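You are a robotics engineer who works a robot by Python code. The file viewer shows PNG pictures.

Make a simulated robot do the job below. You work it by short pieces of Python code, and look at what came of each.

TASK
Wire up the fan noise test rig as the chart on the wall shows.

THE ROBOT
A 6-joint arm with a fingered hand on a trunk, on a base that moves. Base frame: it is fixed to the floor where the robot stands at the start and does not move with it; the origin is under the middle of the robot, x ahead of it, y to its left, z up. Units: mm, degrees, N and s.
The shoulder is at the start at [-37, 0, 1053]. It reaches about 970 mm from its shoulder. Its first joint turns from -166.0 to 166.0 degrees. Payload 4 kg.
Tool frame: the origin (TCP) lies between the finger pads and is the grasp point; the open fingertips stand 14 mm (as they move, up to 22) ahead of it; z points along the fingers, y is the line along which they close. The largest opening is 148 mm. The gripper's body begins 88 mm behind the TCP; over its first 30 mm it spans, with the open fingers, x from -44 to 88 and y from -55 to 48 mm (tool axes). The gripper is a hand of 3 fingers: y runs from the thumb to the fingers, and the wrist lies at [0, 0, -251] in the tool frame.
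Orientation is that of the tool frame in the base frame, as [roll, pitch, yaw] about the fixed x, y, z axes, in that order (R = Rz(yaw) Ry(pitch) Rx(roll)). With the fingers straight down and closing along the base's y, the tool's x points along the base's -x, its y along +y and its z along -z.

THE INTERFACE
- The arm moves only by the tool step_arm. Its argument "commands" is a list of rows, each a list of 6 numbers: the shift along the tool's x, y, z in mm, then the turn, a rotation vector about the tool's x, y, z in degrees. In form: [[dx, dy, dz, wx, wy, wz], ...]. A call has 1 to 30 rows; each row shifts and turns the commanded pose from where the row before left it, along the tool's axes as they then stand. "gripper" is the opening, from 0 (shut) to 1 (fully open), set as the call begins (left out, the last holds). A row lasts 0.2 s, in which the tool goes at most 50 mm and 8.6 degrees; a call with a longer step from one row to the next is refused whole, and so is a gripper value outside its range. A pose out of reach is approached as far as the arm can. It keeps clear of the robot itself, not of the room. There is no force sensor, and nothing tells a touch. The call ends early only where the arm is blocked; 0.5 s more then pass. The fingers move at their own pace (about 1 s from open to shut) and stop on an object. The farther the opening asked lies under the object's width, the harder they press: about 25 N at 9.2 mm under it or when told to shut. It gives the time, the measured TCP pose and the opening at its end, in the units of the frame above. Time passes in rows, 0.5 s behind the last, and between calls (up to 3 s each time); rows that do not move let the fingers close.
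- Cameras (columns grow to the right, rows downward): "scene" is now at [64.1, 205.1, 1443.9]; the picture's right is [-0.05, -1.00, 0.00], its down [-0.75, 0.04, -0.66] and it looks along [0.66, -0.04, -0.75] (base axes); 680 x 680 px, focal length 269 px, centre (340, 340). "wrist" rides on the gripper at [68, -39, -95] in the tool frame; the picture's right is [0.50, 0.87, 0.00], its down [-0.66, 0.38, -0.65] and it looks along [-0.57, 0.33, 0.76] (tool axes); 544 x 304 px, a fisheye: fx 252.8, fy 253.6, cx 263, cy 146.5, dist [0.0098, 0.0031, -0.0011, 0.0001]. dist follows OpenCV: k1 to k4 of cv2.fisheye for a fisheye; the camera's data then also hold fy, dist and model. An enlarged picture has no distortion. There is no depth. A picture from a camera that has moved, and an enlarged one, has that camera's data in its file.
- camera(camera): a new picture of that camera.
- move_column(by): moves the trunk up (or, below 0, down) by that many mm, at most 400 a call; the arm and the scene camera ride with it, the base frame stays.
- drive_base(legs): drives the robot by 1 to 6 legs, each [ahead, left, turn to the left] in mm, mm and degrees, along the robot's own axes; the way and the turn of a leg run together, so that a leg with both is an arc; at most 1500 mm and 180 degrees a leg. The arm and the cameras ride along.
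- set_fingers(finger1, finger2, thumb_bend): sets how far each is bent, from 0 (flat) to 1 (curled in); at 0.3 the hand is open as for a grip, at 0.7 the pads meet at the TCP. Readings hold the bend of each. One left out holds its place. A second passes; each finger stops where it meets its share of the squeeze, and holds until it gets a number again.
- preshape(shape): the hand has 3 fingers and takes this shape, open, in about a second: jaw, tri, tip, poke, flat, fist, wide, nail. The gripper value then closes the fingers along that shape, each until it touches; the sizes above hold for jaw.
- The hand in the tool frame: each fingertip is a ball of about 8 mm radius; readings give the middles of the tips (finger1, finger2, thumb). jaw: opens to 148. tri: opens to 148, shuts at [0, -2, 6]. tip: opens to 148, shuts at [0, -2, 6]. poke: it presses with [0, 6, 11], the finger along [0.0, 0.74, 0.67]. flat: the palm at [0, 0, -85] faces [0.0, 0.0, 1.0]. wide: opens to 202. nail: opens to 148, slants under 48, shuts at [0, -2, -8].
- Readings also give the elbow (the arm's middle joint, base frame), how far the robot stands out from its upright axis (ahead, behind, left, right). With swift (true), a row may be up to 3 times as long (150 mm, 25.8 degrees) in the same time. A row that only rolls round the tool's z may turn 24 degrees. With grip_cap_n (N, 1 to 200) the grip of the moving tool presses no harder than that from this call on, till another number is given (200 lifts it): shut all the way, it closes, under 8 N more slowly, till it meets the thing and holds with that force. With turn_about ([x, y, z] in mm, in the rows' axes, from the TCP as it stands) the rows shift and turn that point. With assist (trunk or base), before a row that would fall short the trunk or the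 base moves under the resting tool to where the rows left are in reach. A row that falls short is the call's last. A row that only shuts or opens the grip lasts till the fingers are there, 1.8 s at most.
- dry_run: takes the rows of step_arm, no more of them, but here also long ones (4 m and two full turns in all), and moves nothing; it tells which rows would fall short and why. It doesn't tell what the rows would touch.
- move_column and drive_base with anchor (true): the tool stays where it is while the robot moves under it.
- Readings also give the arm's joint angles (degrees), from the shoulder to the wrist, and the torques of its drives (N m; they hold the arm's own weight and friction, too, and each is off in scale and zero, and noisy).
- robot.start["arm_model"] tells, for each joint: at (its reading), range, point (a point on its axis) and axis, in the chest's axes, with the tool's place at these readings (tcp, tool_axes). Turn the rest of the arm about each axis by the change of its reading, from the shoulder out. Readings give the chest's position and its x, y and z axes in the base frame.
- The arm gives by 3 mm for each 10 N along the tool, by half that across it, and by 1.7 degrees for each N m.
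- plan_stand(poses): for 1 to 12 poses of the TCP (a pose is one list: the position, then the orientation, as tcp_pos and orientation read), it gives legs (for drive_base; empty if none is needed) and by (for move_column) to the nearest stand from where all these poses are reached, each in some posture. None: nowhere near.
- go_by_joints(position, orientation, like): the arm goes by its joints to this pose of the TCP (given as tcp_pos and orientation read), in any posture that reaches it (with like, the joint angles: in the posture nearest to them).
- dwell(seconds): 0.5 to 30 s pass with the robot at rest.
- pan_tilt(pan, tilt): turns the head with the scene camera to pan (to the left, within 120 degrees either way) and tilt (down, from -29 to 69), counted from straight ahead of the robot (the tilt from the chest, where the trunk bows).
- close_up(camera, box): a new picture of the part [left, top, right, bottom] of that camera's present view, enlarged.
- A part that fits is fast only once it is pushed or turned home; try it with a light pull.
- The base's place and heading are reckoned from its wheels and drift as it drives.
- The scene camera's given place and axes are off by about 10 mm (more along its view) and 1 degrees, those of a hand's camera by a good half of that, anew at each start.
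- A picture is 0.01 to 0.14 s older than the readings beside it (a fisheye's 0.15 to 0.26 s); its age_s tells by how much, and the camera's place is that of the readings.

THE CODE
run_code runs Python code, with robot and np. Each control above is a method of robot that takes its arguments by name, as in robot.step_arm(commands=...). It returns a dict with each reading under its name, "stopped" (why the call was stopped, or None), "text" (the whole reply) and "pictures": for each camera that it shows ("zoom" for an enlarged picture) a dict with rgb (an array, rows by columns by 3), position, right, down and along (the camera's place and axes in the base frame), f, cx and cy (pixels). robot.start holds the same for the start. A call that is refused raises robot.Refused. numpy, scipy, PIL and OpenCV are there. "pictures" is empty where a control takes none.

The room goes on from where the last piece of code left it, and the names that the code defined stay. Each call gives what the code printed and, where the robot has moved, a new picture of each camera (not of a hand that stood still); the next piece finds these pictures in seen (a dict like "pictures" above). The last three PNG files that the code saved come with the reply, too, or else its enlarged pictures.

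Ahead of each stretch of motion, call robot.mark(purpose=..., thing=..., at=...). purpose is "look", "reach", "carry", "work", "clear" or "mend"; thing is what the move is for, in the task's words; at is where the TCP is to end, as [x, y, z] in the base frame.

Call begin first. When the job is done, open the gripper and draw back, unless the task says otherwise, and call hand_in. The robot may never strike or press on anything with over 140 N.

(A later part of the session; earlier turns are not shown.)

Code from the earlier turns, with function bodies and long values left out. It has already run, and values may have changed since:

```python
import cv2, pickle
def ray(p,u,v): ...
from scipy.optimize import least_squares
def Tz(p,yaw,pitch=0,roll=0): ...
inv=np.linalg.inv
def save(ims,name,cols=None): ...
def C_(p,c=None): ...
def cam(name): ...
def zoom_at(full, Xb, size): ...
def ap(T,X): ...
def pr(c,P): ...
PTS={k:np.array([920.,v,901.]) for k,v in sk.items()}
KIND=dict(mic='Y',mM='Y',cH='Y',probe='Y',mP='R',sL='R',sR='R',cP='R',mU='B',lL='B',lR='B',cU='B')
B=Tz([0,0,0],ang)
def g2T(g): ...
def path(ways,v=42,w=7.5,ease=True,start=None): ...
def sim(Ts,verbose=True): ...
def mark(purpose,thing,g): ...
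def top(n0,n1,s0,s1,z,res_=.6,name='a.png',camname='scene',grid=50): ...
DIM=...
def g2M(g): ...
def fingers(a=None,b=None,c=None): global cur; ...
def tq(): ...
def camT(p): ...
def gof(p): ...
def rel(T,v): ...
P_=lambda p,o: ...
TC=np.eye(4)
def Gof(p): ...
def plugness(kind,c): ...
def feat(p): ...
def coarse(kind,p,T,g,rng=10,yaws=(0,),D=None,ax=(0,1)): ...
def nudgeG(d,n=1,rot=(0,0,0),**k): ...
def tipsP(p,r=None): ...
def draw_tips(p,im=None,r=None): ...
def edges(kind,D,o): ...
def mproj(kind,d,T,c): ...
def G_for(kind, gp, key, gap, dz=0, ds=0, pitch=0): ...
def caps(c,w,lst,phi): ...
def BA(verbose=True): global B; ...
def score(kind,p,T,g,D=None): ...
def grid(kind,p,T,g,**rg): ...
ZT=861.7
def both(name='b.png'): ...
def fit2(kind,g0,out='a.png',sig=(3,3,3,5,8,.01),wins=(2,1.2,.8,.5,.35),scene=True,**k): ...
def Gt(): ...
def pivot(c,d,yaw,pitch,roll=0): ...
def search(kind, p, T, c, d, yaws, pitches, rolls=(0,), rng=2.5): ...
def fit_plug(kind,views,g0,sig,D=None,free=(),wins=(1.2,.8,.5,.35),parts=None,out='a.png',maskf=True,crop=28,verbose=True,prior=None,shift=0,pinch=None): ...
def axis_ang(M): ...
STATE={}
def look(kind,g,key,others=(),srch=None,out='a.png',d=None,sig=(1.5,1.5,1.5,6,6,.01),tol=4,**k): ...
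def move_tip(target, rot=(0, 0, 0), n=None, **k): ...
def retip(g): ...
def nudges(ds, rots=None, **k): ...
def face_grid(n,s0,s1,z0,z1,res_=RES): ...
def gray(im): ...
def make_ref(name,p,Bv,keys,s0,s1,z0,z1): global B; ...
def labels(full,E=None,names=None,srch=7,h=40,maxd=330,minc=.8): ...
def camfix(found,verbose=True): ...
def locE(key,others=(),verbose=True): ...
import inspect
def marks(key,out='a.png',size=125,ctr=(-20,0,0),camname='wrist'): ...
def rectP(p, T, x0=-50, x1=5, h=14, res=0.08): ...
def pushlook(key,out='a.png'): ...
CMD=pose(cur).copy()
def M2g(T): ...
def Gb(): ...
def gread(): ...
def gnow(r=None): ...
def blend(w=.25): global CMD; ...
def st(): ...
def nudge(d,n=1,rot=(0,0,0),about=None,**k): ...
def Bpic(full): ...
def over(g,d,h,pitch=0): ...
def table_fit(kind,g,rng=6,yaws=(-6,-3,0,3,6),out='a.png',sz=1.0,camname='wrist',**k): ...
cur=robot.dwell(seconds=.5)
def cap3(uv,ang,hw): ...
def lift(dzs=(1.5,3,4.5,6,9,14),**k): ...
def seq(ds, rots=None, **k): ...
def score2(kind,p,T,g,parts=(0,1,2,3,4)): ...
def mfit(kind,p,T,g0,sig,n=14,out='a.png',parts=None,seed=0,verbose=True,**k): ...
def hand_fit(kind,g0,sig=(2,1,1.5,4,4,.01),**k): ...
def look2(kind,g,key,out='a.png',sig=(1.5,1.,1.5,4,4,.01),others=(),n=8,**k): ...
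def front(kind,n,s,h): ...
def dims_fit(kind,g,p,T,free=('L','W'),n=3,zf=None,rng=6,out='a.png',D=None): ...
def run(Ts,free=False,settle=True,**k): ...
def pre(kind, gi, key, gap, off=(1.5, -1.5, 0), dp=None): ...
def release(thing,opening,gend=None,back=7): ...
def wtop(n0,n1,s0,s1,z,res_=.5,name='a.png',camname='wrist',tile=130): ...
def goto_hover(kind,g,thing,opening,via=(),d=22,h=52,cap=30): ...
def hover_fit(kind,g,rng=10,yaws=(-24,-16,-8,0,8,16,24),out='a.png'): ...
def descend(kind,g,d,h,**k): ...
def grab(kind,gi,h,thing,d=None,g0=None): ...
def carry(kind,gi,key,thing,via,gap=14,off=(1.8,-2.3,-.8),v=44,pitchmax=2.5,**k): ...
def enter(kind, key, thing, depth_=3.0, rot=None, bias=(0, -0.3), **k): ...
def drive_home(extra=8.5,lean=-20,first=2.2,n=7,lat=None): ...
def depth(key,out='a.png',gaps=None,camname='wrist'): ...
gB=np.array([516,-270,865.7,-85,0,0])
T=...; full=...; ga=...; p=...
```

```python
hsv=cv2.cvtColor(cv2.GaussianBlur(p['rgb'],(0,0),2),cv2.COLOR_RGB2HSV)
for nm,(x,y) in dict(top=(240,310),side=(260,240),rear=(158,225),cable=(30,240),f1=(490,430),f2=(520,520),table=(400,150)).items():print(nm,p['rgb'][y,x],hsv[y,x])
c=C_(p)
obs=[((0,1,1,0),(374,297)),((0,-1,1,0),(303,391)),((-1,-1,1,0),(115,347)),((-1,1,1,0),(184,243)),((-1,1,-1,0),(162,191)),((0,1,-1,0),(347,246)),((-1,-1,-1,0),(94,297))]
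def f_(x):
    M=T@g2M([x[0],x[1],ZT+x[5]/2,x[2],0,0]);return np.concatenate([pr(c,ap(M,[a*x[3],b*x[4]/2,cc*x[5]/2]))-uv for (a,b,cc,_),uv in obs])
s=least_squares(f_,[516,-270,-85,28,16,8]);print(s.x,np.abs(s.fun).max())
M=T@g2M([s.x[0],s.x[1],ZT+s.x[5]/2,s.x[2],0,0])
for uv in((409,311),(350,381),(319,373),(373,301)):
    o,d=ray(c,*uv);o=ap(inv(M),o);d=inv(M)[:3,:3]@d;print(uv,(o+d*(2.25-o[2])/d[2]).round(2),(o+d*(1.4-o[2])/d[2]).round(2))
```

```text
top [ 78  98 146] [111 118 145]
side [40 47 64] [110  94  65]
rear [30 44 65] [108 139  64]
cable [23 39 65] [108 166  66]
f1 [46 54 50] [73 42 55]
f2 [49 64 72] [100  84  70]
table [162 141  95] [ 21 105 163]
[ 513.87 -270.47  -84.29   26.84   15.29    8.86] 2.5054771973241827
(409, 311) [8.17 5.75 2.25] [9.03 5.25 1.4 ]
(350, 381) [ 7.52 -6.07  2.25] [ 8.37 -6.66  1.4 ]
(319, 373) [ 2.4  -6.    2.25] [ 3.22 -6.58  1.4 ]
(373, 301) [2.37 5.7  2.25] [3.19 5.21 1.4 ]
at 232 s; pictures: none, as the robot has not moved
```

```python
def geo_mask(p):
    c=C_(p);Tt=camT(p['full'])@inv(TC) if 'full' in p else None
    return Tt
_zoom0=zoom_at
def zoom_at(full,Xb,size):
    p=_zoom0(full,Xb,size)
    if p is not None and full['cam']=='wrist':p['Tt']=camT(full)@inv(TC)
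    return p
def finger_mask(p,which=(0,),margin=.6):
    c=C_(p);Tt=p['Tt'];H_,W_=p['rgb'].shape[:2];m=np.zeros((H_,W_),'u1');S=[]
    tips=np.array(cur['fingertips'])
    for i in which:
        er=np.array([.866*(1 if i==0 else -1),.5,0]);t=tips[i];th=np.radians(74 if t[2]<-4 else 55);u=er*np.sin(th)-np.array([0,0,np.cos(th)])
        if t[1]<.5*abs(t[0])/.866-1.5:u=u+[0,.06,0];u/=np.linalg.norm(u)
        for a,r in((0,8.2),(2,9.2),(5,10.3),(9,11),(14,11.3),(19,11),(23,11.5)):S.append((t+a*u,r))
        d=t+23*u
        for a in np.linspace(0,1,6):S.append((d+a*(20*er+[0,0,-28]),11.5))
    if cur['bend'][2]>.93:
        P=np.array([[0,-38,-88],[0,-26,-39],[0,6.6,-33],[0,26,-40]])
        for a,b,r in zip(P,P[1:],(13.5,12,11.5)):
            for f in np.linspace(0,1,9):S.append((a+f*(b-a),r))
    ph=np.linspace(0,2*np.pi,24)[:-1]
    for X,r in S:
        X=ap(Tt,X);v=X-c['position']
        if v@c['along']<25:continue
        v/=np.linalg.norm(v);e1=np.cross(v,c['down']);e1/=np.linalg.norm(e1);e2=np.cross(v,e1)
        cv2.fillConvexPoly(m,np.clip(pr(c,X+(r+margin)*(np.cos(ph)[:,None]*e1+np.sin(ph)[:,None]*e2)),-3000,3000).astype('i4'),1)
    return m
_feat0=feat;GEO=[False]
def feat(p):
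    if 'v3' not in p or p['v3']!=GEO[0]:
        p.pop('v2',None);_feat0(p);p['v3']=GEO[0]
        if GEO[0]:p['fing']=finger_mask(p) if 'Tt' in p else 0*p['fing']
    return p['F']
_pl0=plugness
def plugness(kind,c):
    if kind!='B':return _pl0(kind,c)
    s=c.sum(-1)+12;b=(c[...,2]+4)/s;return np.clip((b-.36)/.06,0,1)
GEO[0]=True
DIM['B'].update(L=27.5,W=15.9,H=8.6,Lp=9.,Wp=12.,Hp=4.5,fil=.7)
fr=('L','W','H','Wp','Hp');p=zoom_at(full,ap(T@g2M(gB),[-10,0,0]),91);p2=zoom_at(full,ap(T@g2M(ga),[-10,0,0]),91)
g1,D1,i1=dims_fit('B',np.array([514,-270.5,866,-84.3,0,0]),p,T,fr,rng=1);g2,D2,i2=dims_fit('B',np.array([557,-249,866,-81,0,0]),p2,T,fr,rng=4)
save([i1,i2],'a.png')
```

```text
B g [ 513.75 -271.05  866.1   -84.45    0.      0.  ] sd [0.04 0.06 0.01 0.12 0.01 0.01] n 103 med 0.28 {'L': 27.53, 'W': 15.66, 'H': 8.8, 'Wp': 11.04, 'Hp': 2.53} 
B g [ 555.87 -247.93  866.15  -82.63    0.      0.  ] sd [0.04 0.08 0.01 0.1  0.01 0.01] n 96 med 0.36 {'L': 27.57, 'W': 15.27, 'H': 8.88, 'Wp': 12.18, 'Hp': 2.34}
at 232 s; pictures: a.png
```

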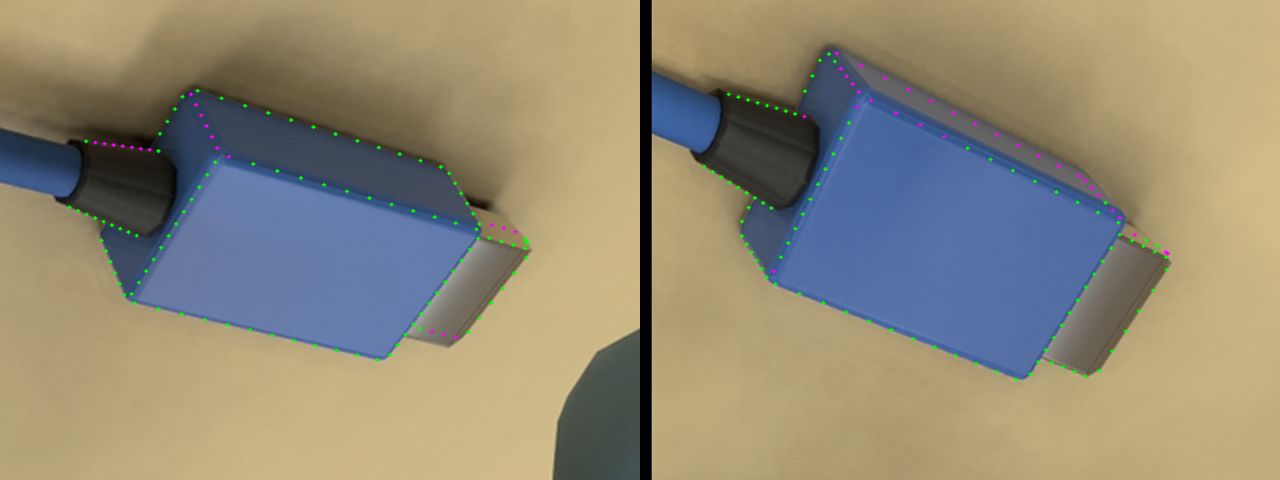

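```python
DIM['B'].update(L=27.7,W=15.65,H=8.9,Lp=9.3,Wp=12.,Hp=4.5,c=1.2)
PARTS={'Y':(0,2,4),'R':(0,2,4),'B':(0,2,4),'K':(0,1,2,3,4)}
def hover_fit(kind,g,rng=10,yaws=(-24,-16,-8,0,8,16,24),out='a.png'):
    GEO[0]=kind=='B';full=cam('wrist');T=Bpic(full);p=zoom_at(full,ap(T@g2M(g),[-10,0,0]),100+2*rng);g1=coarse(kind,p,T,g,rng,yaws)
    p=zoom_at(full,ap(T@g2M(g1),[-10,0,0]),91);g1=mfit(kind,p,T,g1,(2,2,2,3,.01,.01),n=6,parts=PARTS[kind],out=out)
    print('table by vision',round(g1[2]-DIM[kind]['H']/2,1));return g1
def descend(kind,g,d,h,**k):
    gh=over(g,d,h);mid=over(g,d,h+13);Ts=path([mid,gh],v=k.pop('v',14),w=8)
    if not sim(Ts,False)[0]:print('LIMIT');sim(Ts);return
    run(Ts,**k);tq()
    return hand_fit(kind,[d,0,-h,0,0,0],sig=(1.5,1.5,1.5,1.5,.01,.01),n=6,parts=PARTS[kind])
def grab(kind,gi,h,thing,d=None,g0=None):
    nudgeG([0 if d is None else gi[0]-d,gi[1]-gi[0]*np.sin(np.radians(gi[3])),gi[2]+h],settle=False);tq()
    fingers(.97,None,.97);tq()
    mark('carry',thing,gnow()+[0,0,12,0,0,0]);lift((2,5,9,12))
    g=hand_fit(kind,g0 or [(d or gi[0])-5,0,-3.5,0,-2,0],sig=(2,1.5,2,5,5,.01 if kind in'YR' else 4),parts=PARTS[kind],n=10)
    print('tips in plug',ap(inv(g2M(g)),ap(inv(Gt()),np.array(cur['fingertips'])))[:2].round(1).tolist());return g
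g1=hover_fit('B',g1,rng=2,yaws=(0,))
gi=descend('B',g1,22,6.6)
```

```text
B g [ 513.42 -271.67  865.42  -84.43    0.      0.  ] score 6.95 sd [0.1  0.17 0.19 0.13 0.02 0.02]
table by vision 861.0
t 233.6 G [ 511.3 -249.8  872.   -84.4    0.     0. ] read-cmd [ 2.   1.  -1.6 -0.2 -0.1  0. ] q [ 45   9 119 -10  29  49] tips [[16.3, 10.5, -8.3], [-16.5, 9.9, -7.6], [0.6, 29.0, -39.2]] [0.69, 0.69, 1.0]
tq [  1.85 -13.71  -6.08  -0.07  -0.21   0.04]
B g [21.72 -0.12 -5.29  0.17  0.    0.  ] score 4.59 sd [0.25 0.22 0.19 0.23 0.02 0.02]
at 234 s; pictures: scene, wrist, a.png
```

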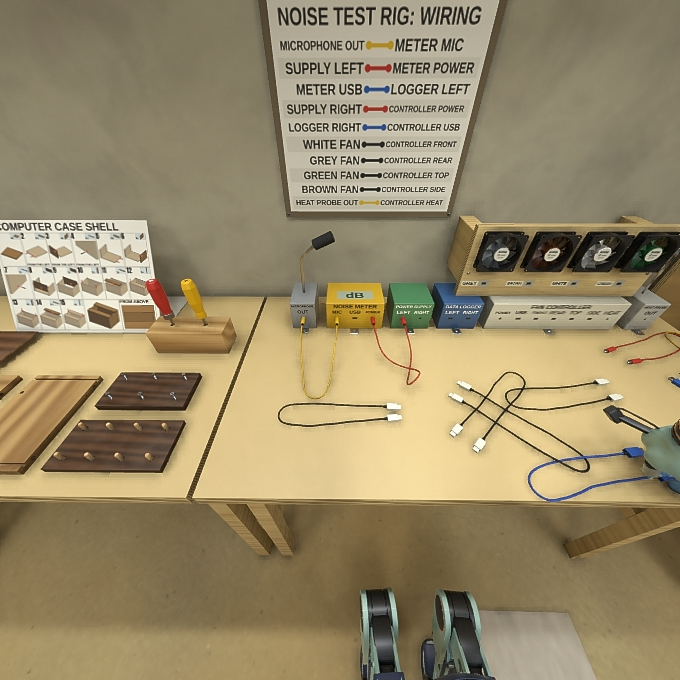

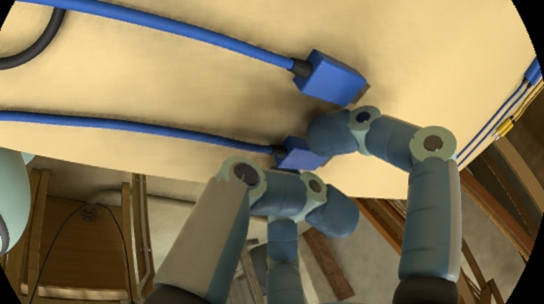

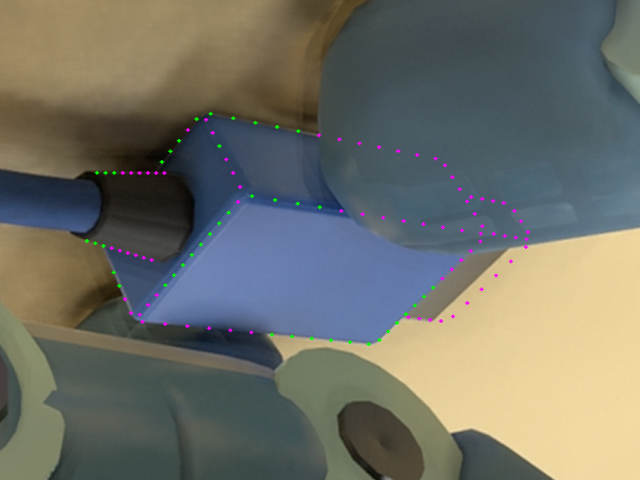

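```python
gi=grab('B',gi,4.9,'first plug of the blue cable')
```

```text
t 234.3 G [ 511.1 -249.8  871.6  -84.4    0.     0. ] read-cmd [ 0.6  0.3 -1.4 -0.2 -0.1  0. ] q [ 45   9 119 -10  29  49] tips [[16.3, 10.5, -8.3], [-16.5, 9.9, -7.6], [0.2, 27.4, -40.1]] [0.69, 0.69, 1.0]
tq [  1.12 -14.06  -5.85  -0.16  -0.22   0.1 ]
t 235.3 G [ 511.1 -249.8  871.6  -84.4    0.     0. ] read-cmd [ 2.1  0.3  1.  -0.1 -0.1 -0.1] q [ 45   9 119 -10  29  49] tips [[13.5, 3.4, -9.3], [-14.6, 4.7, -7.4], [0.2, 27.4, -40.1]] [0.72, 0.71, 1.0]
tips in G [[-2.2, 13.5, -1.5], [-0.3, -14.6, -2.9], [9.8, 0.2, 35.6]]
tq [  1.01 -11.03  -3.84   0.27   0.09   0.01]
t 236.4 G [ 511.1 -249.8  883.6  -84.4    0.     0. ] read-cmd [ 0.2  0.4  0.6 -0.2  0.   0.1] q [ 45   8 118  -9  31  48] tips [[12.7, 5.6, -8.7], [-15.5, 0.4, -7.9], [-0.3, 27.3, -41.1]] [0.72, 0.72, 1.0]
tq [  1.82 -12.77  -6.4   -0.07  -0.2    0.07]
[[0.1, 12.7, -1.4], [-4.5, -15.5, -3.9], [9.4, -0.3, 36.5]]
B g [14.18  0.08 -5.86 -8.86 -1.15  2.04] score 3.99 sd [0.55 0.61 0.43 0.46 0.41 0.99]
tips in plug [[-15.8, 10.5, 4.5], [-16.1, -18.2, 2.9]]
at 236 s; pictures: scene, wrist, a.png
```

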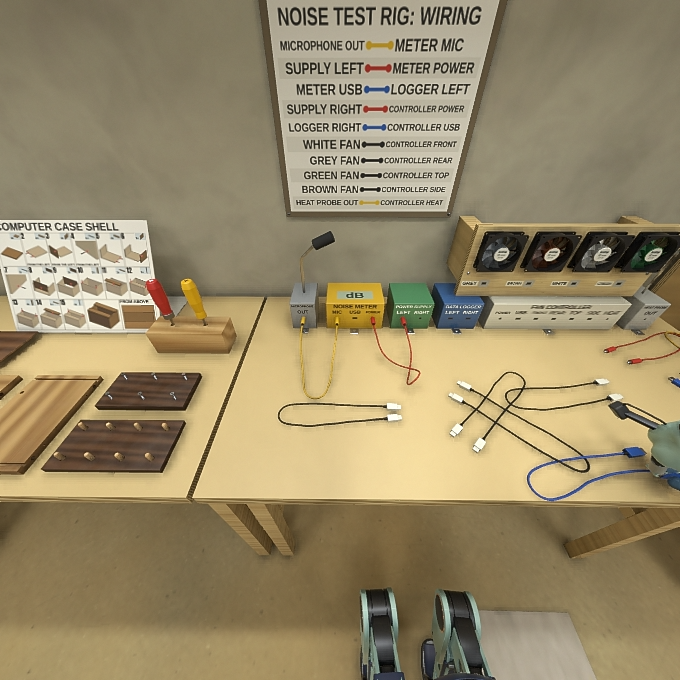

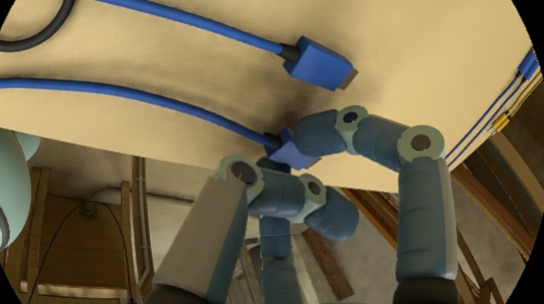

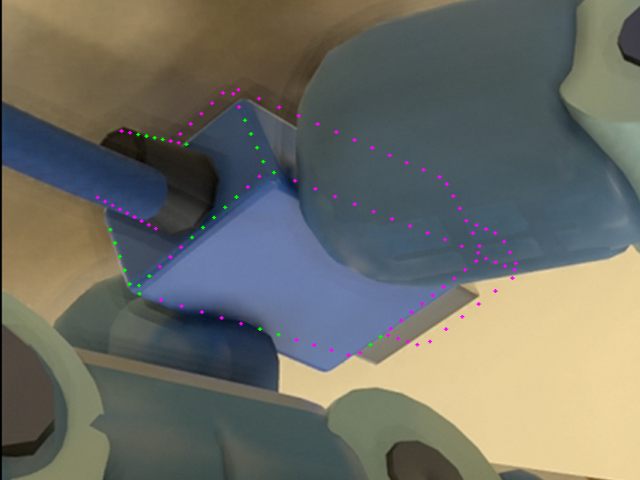

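```python
gi=hand_fit('B',[16,-6,-5.5,-17,-1,3],sig=(2,2,2,5,5,5),parts=PARTS['B'],n=16)
print('tips in plug',ap(inv(g2M(gi)),ap(inv(Gt()),np.array(cur['fingertips'])))[:2].round(1).tolist())
```

```text
B g [ 15.16  -3.14  -6.73 -13.66  -0.74   3.84] score 4.74 sd [0.45 0.47 0.35 0.35 0.35 0.76]
tips in plug [[-18.3, 12.2, 4.8], [-16.2, -16.4, 4.2]]
at 236 s; pictures: a.png
```

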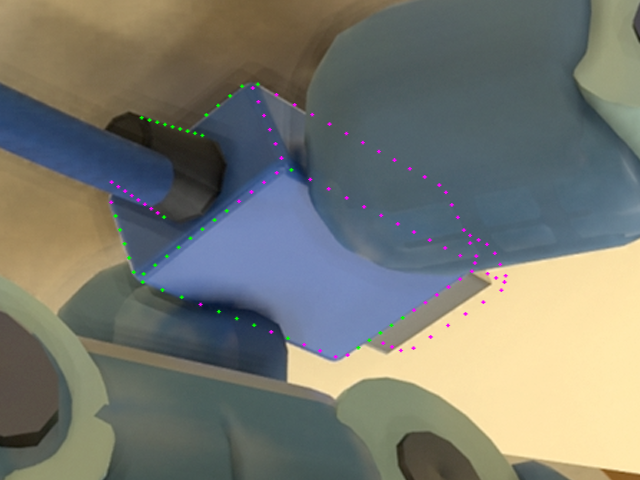

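```python
def setdown_hover(kind,gi,thing,opening,shift=(0,0),d=22,dz=None):
    gpl=M2g(Gb()@g2M(gi));dz=dz if dz is not None else 861.2+DIM[kind]['H']/2+.6-gpl[2]
    mark('mend',thing,gnow()+[*shift,dz,0,0,0]);seq([[shift[0]*.7,shift[1]*.7,dz*.6],[shift[0]*.3,shift[1]*.3,dz*.4]]);tq()
    gpl=M2g(Gb()@g2M(gi));g_=np.r_[gpl[:2],861.2+DIM[kind]['H']/2,gpl[3],0,0];gh=over(g_,d,44);g=gnow()
    run([CMD,g2T(g+[0,0,20,0,0,0])]+path([gh],start=g+[0,0,20,0,0,0],v=20,w=8,ease=False)[1:],gripper=opening,free=True,settle=False)
    fingers(None,1.0,None);blend(.3);return hover_fit(kind,g_,rng=8)
g1=setdown_hover('B',gi,'first plug of the blue cable',.152,dz=-9.5)
```

```text
t 237.1 G [ 511.1 -249.8  874.1  -84.4    0.     0. ] read-cmd [ 0.4  0.7  2.3 -0.3 -0.   0. ] q [ 45   9 118 -10  29  49] tips [[12.7, 5.6, -8.7], [-15.5, 0.4, -7.9], [-0.3, 27.3, -41.1]] [0.72, 0.72, 1.0]
tq [  1.57 -13.9   -6.05  -0.14  -0.3    0.04]
t 238.2 G [ 512.5 -243.1  909.7  -98.1   -0.    -0. ] read-cmd [-0.   1.   0.1 -0.  -0.1  0. ] q [ 43   7 114 -13  40  66] tips [[19.6, 10.5, -8.5], [-18.8, 9.2, -8.6], [0.0, -8.1, -12.9]] [0.67, 0.68, 0.92]
t 239.2 G [ 512.5 -243.1  909.7  -98.1   -0.    -0. ] read-cmd [ 0.2  0.8  0.2  0.1 -0.1  0. ] q [ 43   7 114 -13  40  66] tips [[16.5, 9.7, -8.3], [-17.0, 9.3, -8.5], [-0.2, 23.7, -37.1]] [0.69, 0.69, 0.95]
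tips in G [[4.1, 16.5, -0.3], [3.6, -17.0, -0.3], [7.4, -0.2, 31.5]]
B g [ 514.75 -264.17  865.31  -84.1     0.      0.  ] score 7.33 sd [0.12 0.13 0.16 0.12 0.02 0.02]
table by vision 860.9
at 239 s; pictures: scene, wrist, a.png
```

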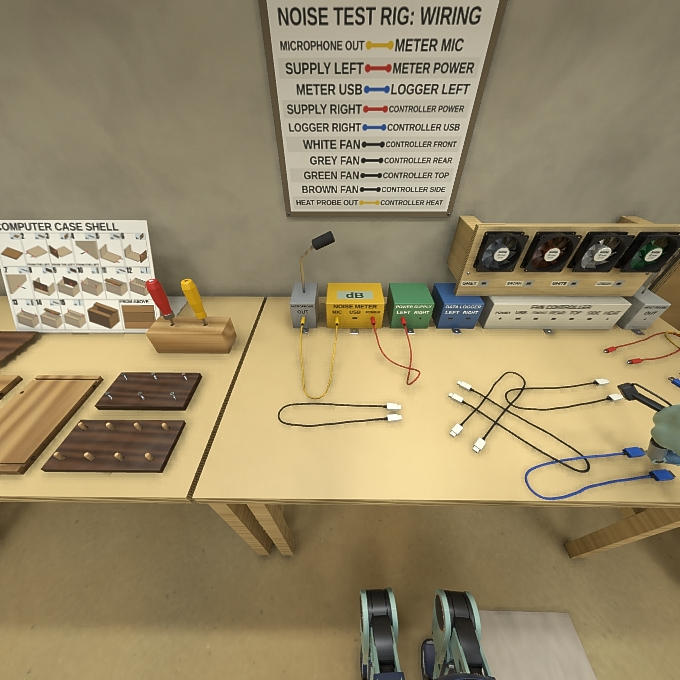

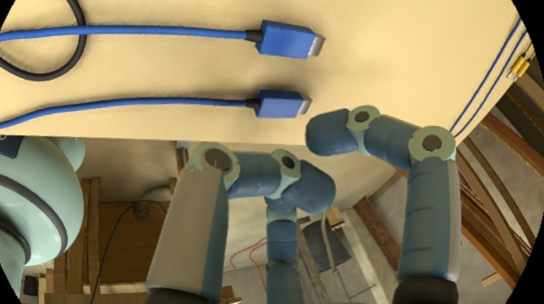

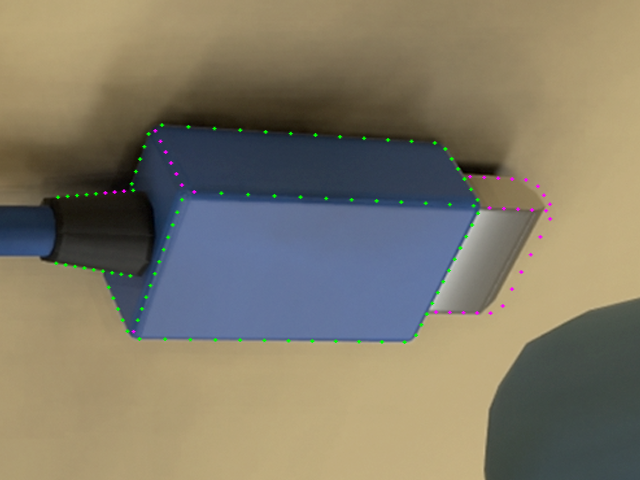

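```python
gi=descend('B',g1,22,7.6)
```

```text
t 240.8 G [ 512.5 -242.3  872.9  -84.1    0.    -0. ] read-cmd [ 0.1  0.4  0.1 -0.2  0.1  0.1] q [ 44   8 120 -10  29  50] tips [[16.5, 9.7, -8.3], [-17.0, 9.3, -8.5], [0.0, 27.1, -39.3]] [0.69, 0.7, 1.0]
tq [  1.72 -13.58  -6.03  -0.03  -0.19   0.06]
B g [20.97  0.23 -7.61  0.27  0.    0.  ] score 4.74 sd [0.23 0.22 0.19 0.22 0.02 0.02]
at 241 s; pictures: scene, wrist, a.png
```

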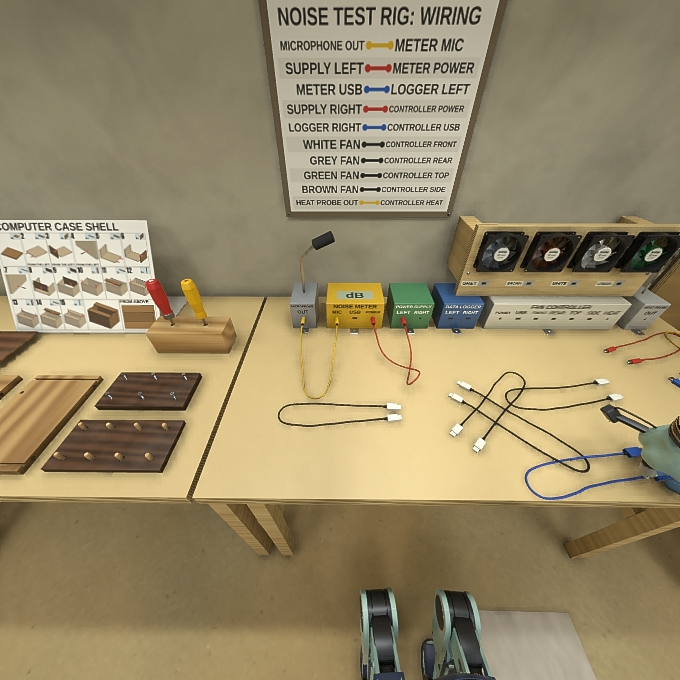

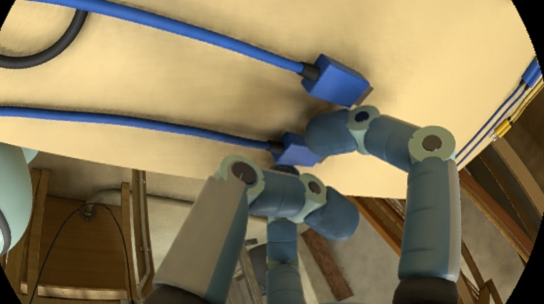

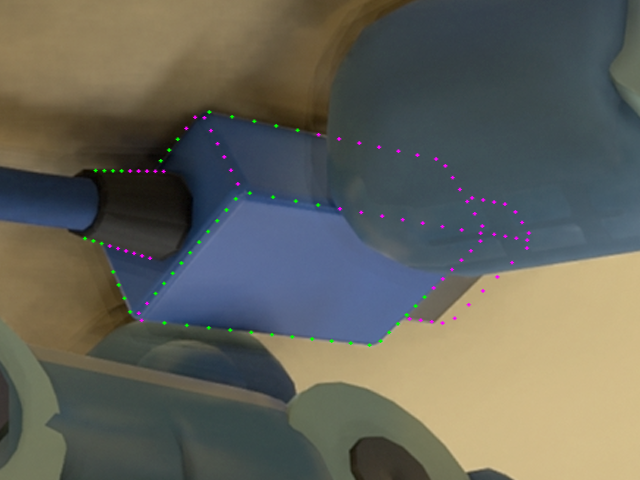

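```python
gi=grab('B',gi,5.8,'first plug of the blue cable',d=22)
```

```text
t 241.3 G [ 512.5 -241.2  871.1  -84.1    0.    -0. ] read-cmd [-0.4 -1.2 -0.1 -0.  -0.1  0. ] q [ 44   8 120 -10  28  50] tips [[16.5, 9.7, -8.3], [-17.0, 9.3, -8.5], [-0.1, 27.7, -41.2]] [0.69, 0.7, 1.0]
tq [  1.64 -13.15  -5.9   -0.08  -0.26   0.06]
t 242.5 G [ 512.5 -241.2  871.1  -84.1    0.    -0. ] read-cmd [ 0.6 -0.2  1.1 -0.  -0.1  0. ] q [ 44   8 120 -10  29  50] tips [[14.3, 4.1, -7.5], [-14.0, 3.8, -9.4], [0.2, 26.3, -40.5]] [0.72, 0.72, 1.0]
tips in G [[-0.9, 14.3, -3.0], [-1.9, -14.0, -1.3], [8.6, 0.2, 35.6]]
tq [  1.53 -12.56  -5.8   -0.09  -0.15   0.08]
t 243.7 G [ 512.5 -241.2  883.1  -84.1    0.    -0. ] read-cmd [-0.1 -0.4 -0.5 -0.1  0.1  0. ] q [ 44   7 119 -10  30  49] tips [[14.3, 4.1, -7.5], [-14.2, 4.2, -8.2], [0.2, 26.3, -40.5]] [0.72, 0.72, 1.0]
tq [  1.77 -13.26  -6.51  -0.08  -0.17   0.03]
[[-0.9, 14.3, -3.0], [-1.1, -14.2, -2.3], [8.6, 0.2, 35.6]]
B g [16.49  0.75 -6.29 -0.03  0.58  3.32] score 5.28 sd [0.4  0.34 0.31 0.29 0.31 0.77]
tips in plug [[-17.5, 13.7, 2.3], [-17.6, -14.7, 4.7]]
at 244 s; pictures: scene, wrist, a.png
```

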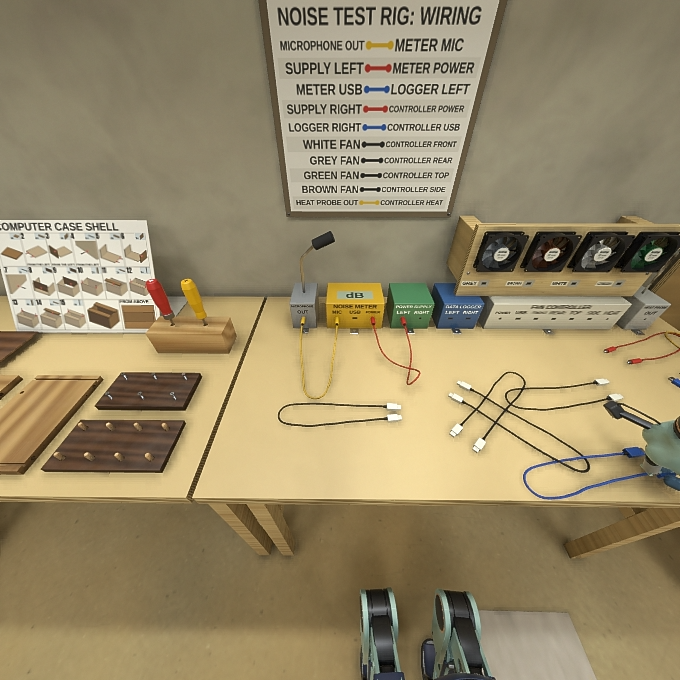

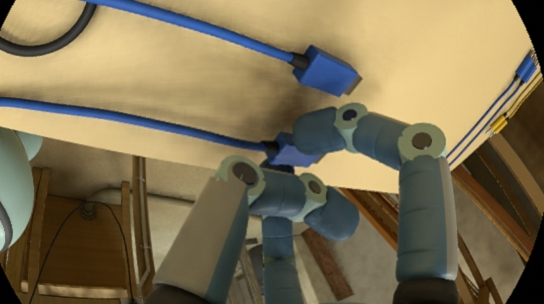

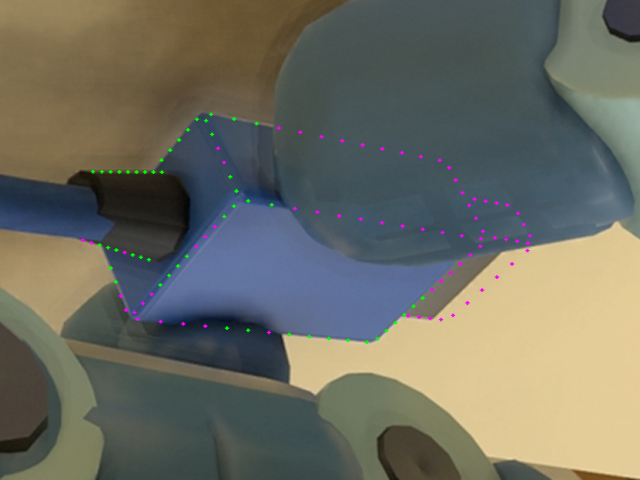

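```python
gend=[620,435,1085,3,0,0]
Ts=path([[518,-205,940,-72],[555,-10,1035,-32],[595,240,1075,-4],gend],v=40,w=8);ok,Q=sim(Ts)
if ok:
    mark('carry','first plug of the blue cable, drawing the cable out of the black loop',gend)
    run(Ts,free=True)
    wtop(460,760,-280,200,ZT+4,.5,'a.png',tile=100)
```

```text
sim ok True n 20 end [-50.   4.  89. -25.  68.  53.   0.] min [-50. -25.  89. -25.  30.  12.   0.] max [ 44.   7. 123.   2.  68.  53.   0.] min|J6| 30.0 maxstep [8. 5. 5. 4. 3. 9.]
t 248.3 G [ 620.3  435.2 1085.3    2.9   -0.     0. ] read-cmd [ 1.   0.6  0.9 -0.2 -0.1  0.1] q [-50   4  88 -25  68  53] tips [[14.3, 4.1, -7.5], [-14.2, 4.2, -8.2], [0.2, 26.3, -40.5]] [0.72, 0.72, 1.0]
px->n=760-0.5*y, s=200-0.5*x
at 249 s; pictures: scene, wrist, a.png
```

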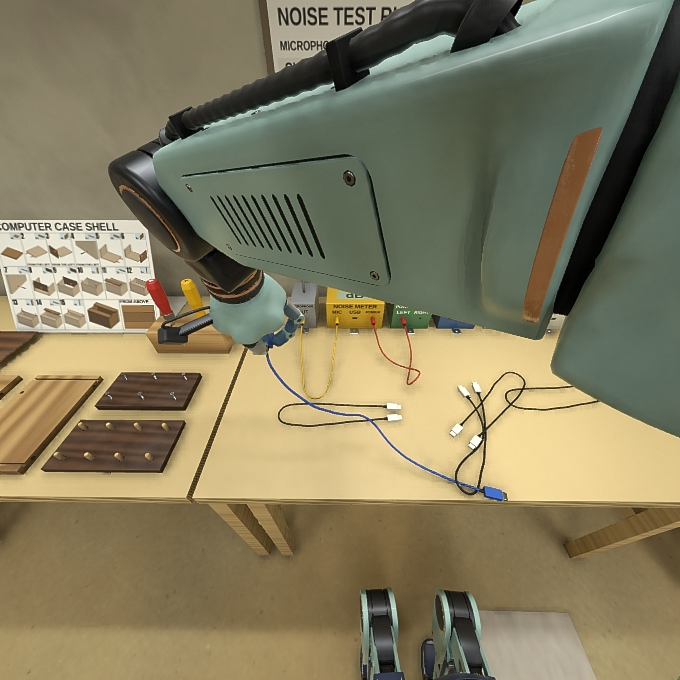

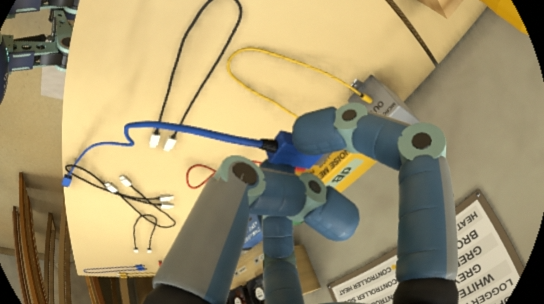

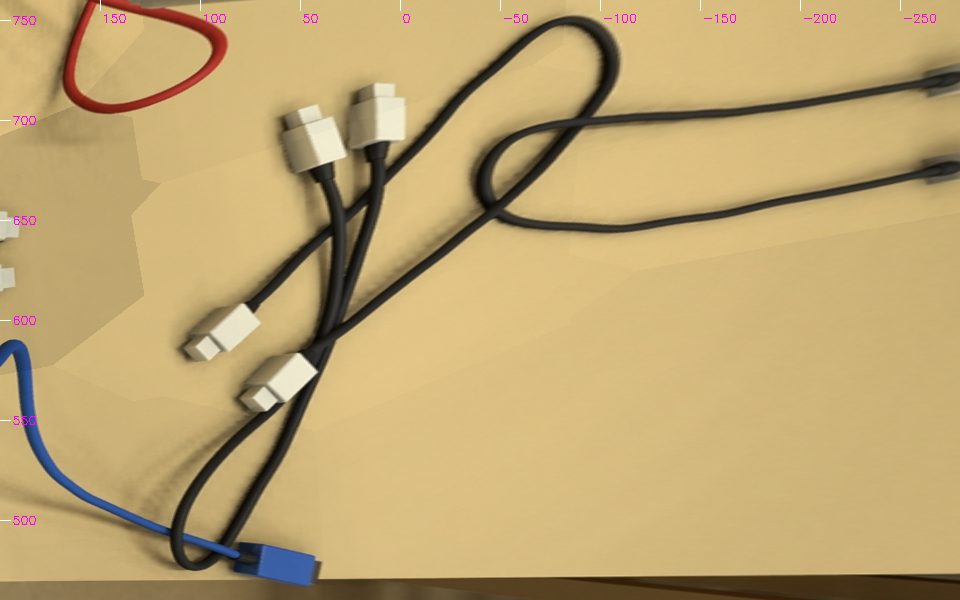

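```python
s=cam('scene');q=zoom_at(s,ap(B,[500,85,ZT+4]),75);w=cam('wrist');q2=zoom_at(w,ap(B,[500,85,ZT+4]),60);save([q,q2],'a.png')
gi=hand_fit('B',gi,sig=(1.5,1.5,1.5,5,6,4),parts=PARTS['B'],n=8,out='b.png')
```

```text
B g [17.81  0.5  -5.71  3.09 -6.49  0.78] score 6.76 sd [0.37 0.31 0.25 0.3  0.35 0.76]
at 249 s; pictures: a.png, b.png
```

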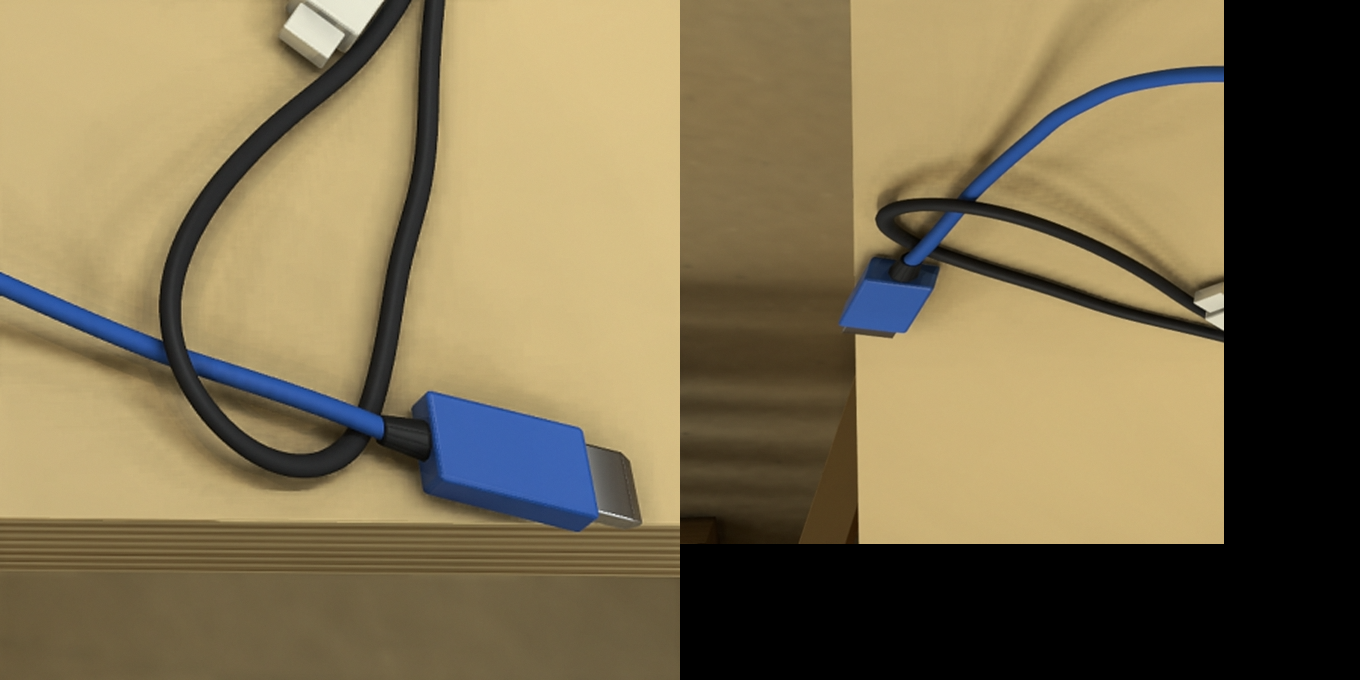

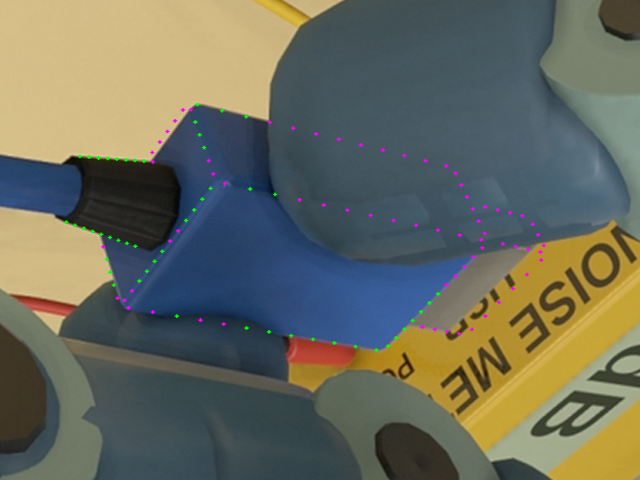

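```python
def carry(kind,gi,key,thing,via,gap=14,off=(1.8,-2.0,-1.2),v=44,pitchmax=2.5,**k):
    gt=pre(kind,gi,key,gap,off)
    if gt[4]>pitchmax:
        tp=ap(g2M(gt)@g2M(gi),[DIM[kind]['Lp'],0,0]);gt[4]=pitchmax;gt[:3]+=tp-ap(g2M(gt)@g2M(gi),[DIM[kind]['Lp'],0,0])
    Ts=path([*via,gt+[-36,0,12,0,0,0],gt],v=v,w=8);ok,Q=sim(Ts)
    if not ok:return gi
    mark('carry',thing,gt);run(Ts,free=True);tq()
    return look2(kind,gi,key,sig=(1.5,1.2,1.5,5,5,.01 if kind in'YR' else 3),n=10,parts=PARTS[kind],**k)
gi=carry('B',gi,'mU','first plug of the blue cable to METER USB',[[740,425,1080,0],[815,385,1040,0],[825,310,960,-2]],v=40)
```

```text
sim ok True n 12 end [-18.  34.  64. -13.  55.  26.   0.] min [-50.   4.  59. -25.  52.  26.   0.] max [-18.  34.  88. -13.  71.  53.   0.] min|J6| 52.0 maxstep [4. 6. 7. 2. 5. 4.]
t 251.6 G [877.7 285.9 908.2  -3.2   2.5  -1.1] read-cmd [ 0.8  0.8  0.9 -0.  -0.   0. ] q [-18  34  64 -13  55  25] tips [[14.3, 4.1, -7.5], [-14.2, 4.2, -8.2], [0.2, 26.3, -40.5]] [0.72, 0.72, 1.0]
tq [ -1.52 -22.73  -7.44  -0.17  -0.32   0.08]
camfix [] + 24 [ 3.    0.34  0.43  0.02  0.07 -0.23] sd [0.54 0.13 0.42] res [0.3 1. ] out 0
B g [17.95  0.57 -5.86  2.82 -6.02  1.12] score 6.26 sd [0.37 0.3  0.26 0.29 0.33 0.72]
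tip-socket [-12.72  -0.1    1.03] plug ypr [-0.5 -3.6 -0. ] G [-38.5   0.6   7.1] vis-cmd [ 3.9 -2.3 -0.2] pinch in plug [-18.5   0.5   5.2]
at 252 s; pictures: scene, wrist, a.png
```

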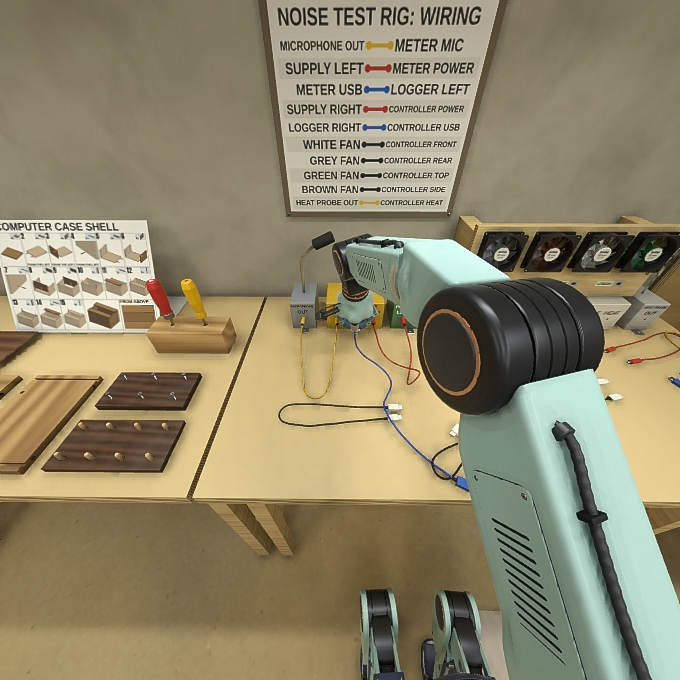

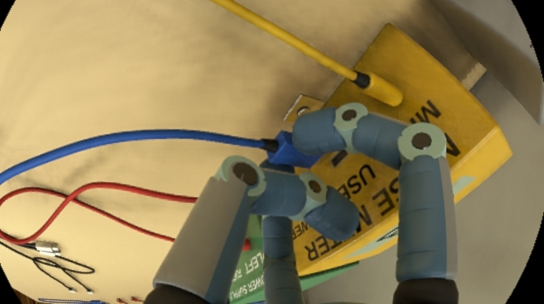

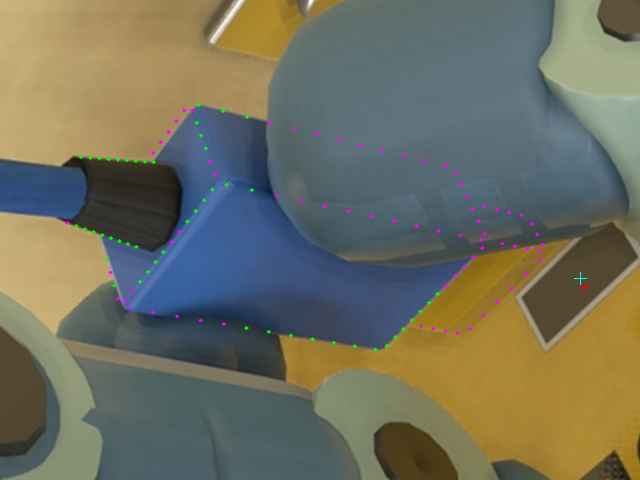

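```python
gi=enter('B','mU','blue plug into METER USB',depth_=3.,bias=(0,-.4))
```

```text
t 253.0 G [893.4 285.8 906.8  -2.7   2.5  -1.1] read-cmd [-0.9  0.1  0.7 -0.1 -0.1 -0.1] q [-17  36  59 -12  57  24] tips [[14.3, 4.1, -7.5], [-14.2, 4.2, -8.2], [0.2, 26.3, -40.5]] [0.72, 0.72, 1.0]
tq [ -0.98 -23.41  -8.17  -0.19  -0.57   0.06]
camfix [] + 16 [ 2.34 -1.07 -0.18 -0.03 -0.01 -0.2 ] sd [0.66 0.15 0.44] res [0.4 1.1] out 0
B g [17.76  0.58 -5.53  1.92 -5.79  3.12] score 5.5 sd [0.35 0.32 0.25 0.33 0.34 0.69]
tip-socket [-0.68  0.6   0.19] plug ypr [-0.9 -3.4  2. ] G [-26.3   1.2   6. ] vis-cmd [ 0.4 -1.6  0.1] pinch in plug [-18.4   0.4   4.7]
at 253 s; pictures: scene, wrist, a.png
```

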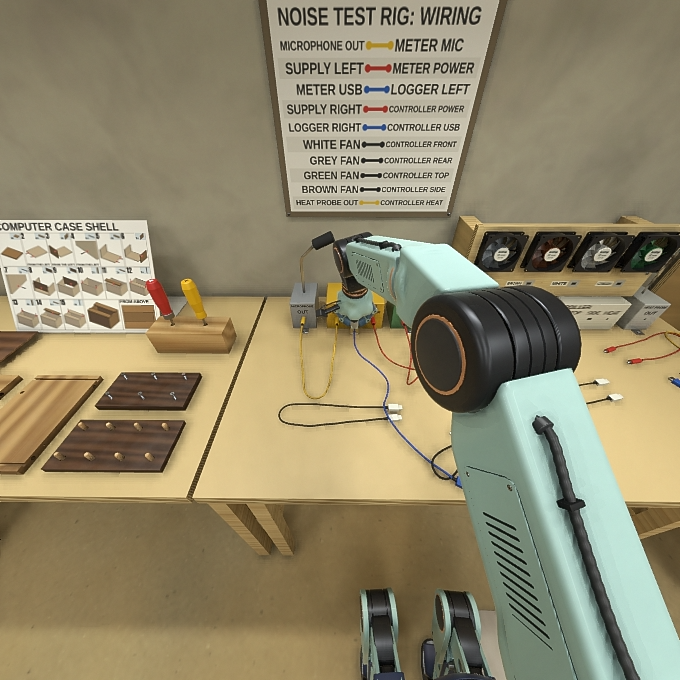

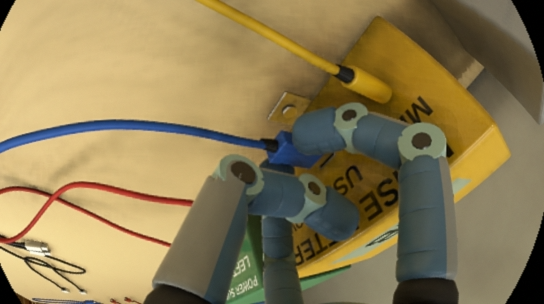

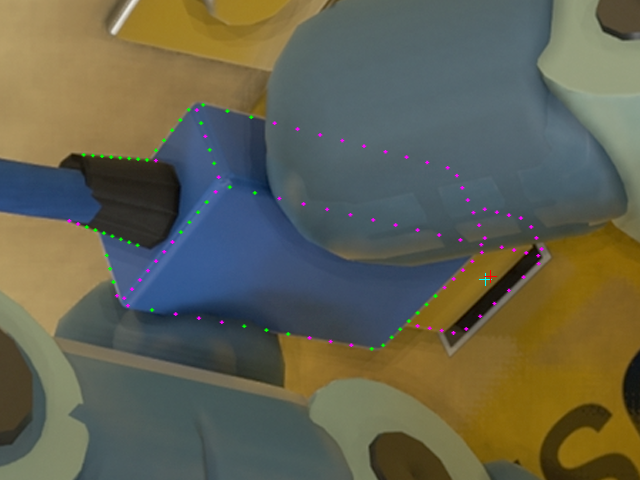

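```python
seq([[1.2,-.7,0],[1.3,0,.3],[1.3,0,.4]]);tq()
gi=look2('B',gi,'mU',sig=(1.2,.7,.7,2.5,2.5,1.5),n=4,parts=PARTS['B'])
```

```text
t 253.9 G [897.2 285.1 907.5  -2.7   2.5  -1.1] read-cmd [-1.   0.5  1.3 -0.1 -0.1 -0.1] q [-17  37  58 -12  58  24] tips [[13.5, 3.0, -8.8], [-14.7, 2.6, -7.3], [0.2, 26.3, -40.5]] [0.72, 0.72, 1.0]
tq [ -0.35 -23.53  -9.29  -0.32  -1.11   0.02]
camfix [] + 11 [ 0.97 -0.23  0.23  0.06 -0.02 -0.12] sd [0.73 0.17 0.49] res [0.2 1.2] out 0
B g [16.68  1.12 -5.72  2.73 -4.29  3.84] score 5.46 sd [0.33 0.31 0.26 0.32 0.31 0.71]
tip-socket [0.58 0.82 0.61] plug ypr [-0.1 -1.9  2.8] G [-24.    0.7   6.7] vis-cmd [-1.1 -1.4  0.1] pinch in plug [-18.8  -0.5   4.3]
at 254 s; pictures: scene, wrist, a.png
```

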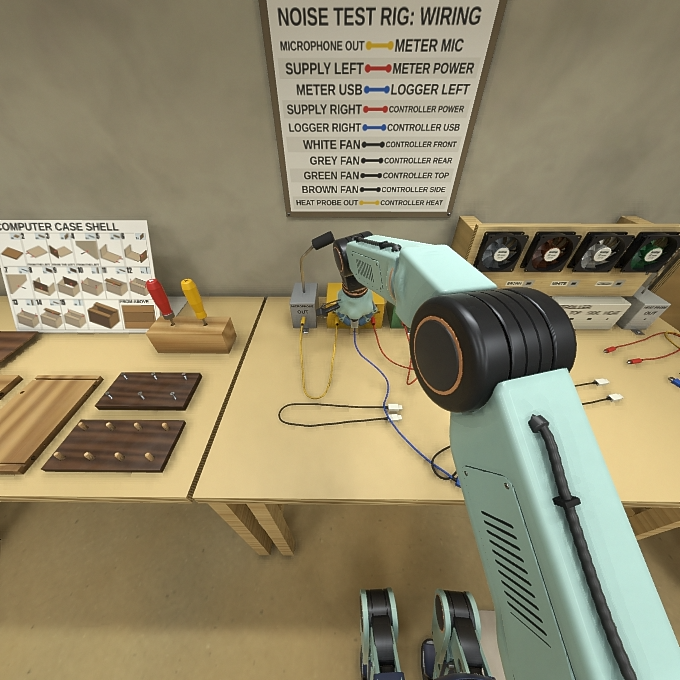

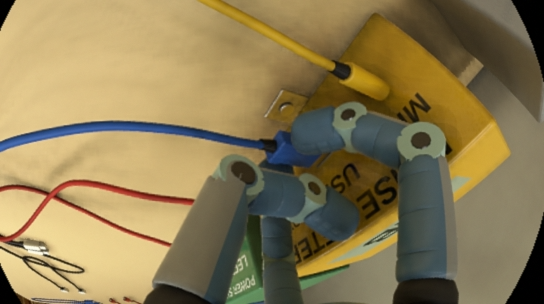

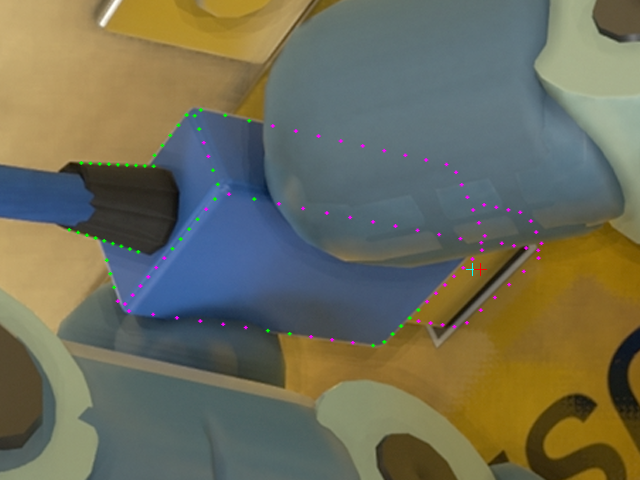

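```python
drive_home(extra=6,lean=-14,first=2.5,lat=(-.2,0))
```

```text
gap 7.5 lat [ 0.  -0.2  0. ]
t 255.9 G [909.5 284.9 908.4  -2.8 -11.5  -0.4] read-cmd [-2.8 -0.7  0.3  0.1 -0.   0. ] q [-18  31  74 -24  36  35] tips [[13.9, -0.1, -10.0], [-15.2, 2.4, -8.7], [0.3, 26.6, -44.6]] [0.73, 0.72, 1.0]
tq [  0.63 -22.38 -10.83  -0.6   -1.81   0.11]
mU gap 5.61 on axis 5.57 g [-5.6 -0.1  0.1  1.8 -1.5 -0.9] score 4.2 G [-11.5  -0.3   8.3] tips [[-16.0, 13.8, 5.0], [-14.7, -15.4, 5.4]] nlab 5
at 256 s; pictures: scene, wrist, a.png
```

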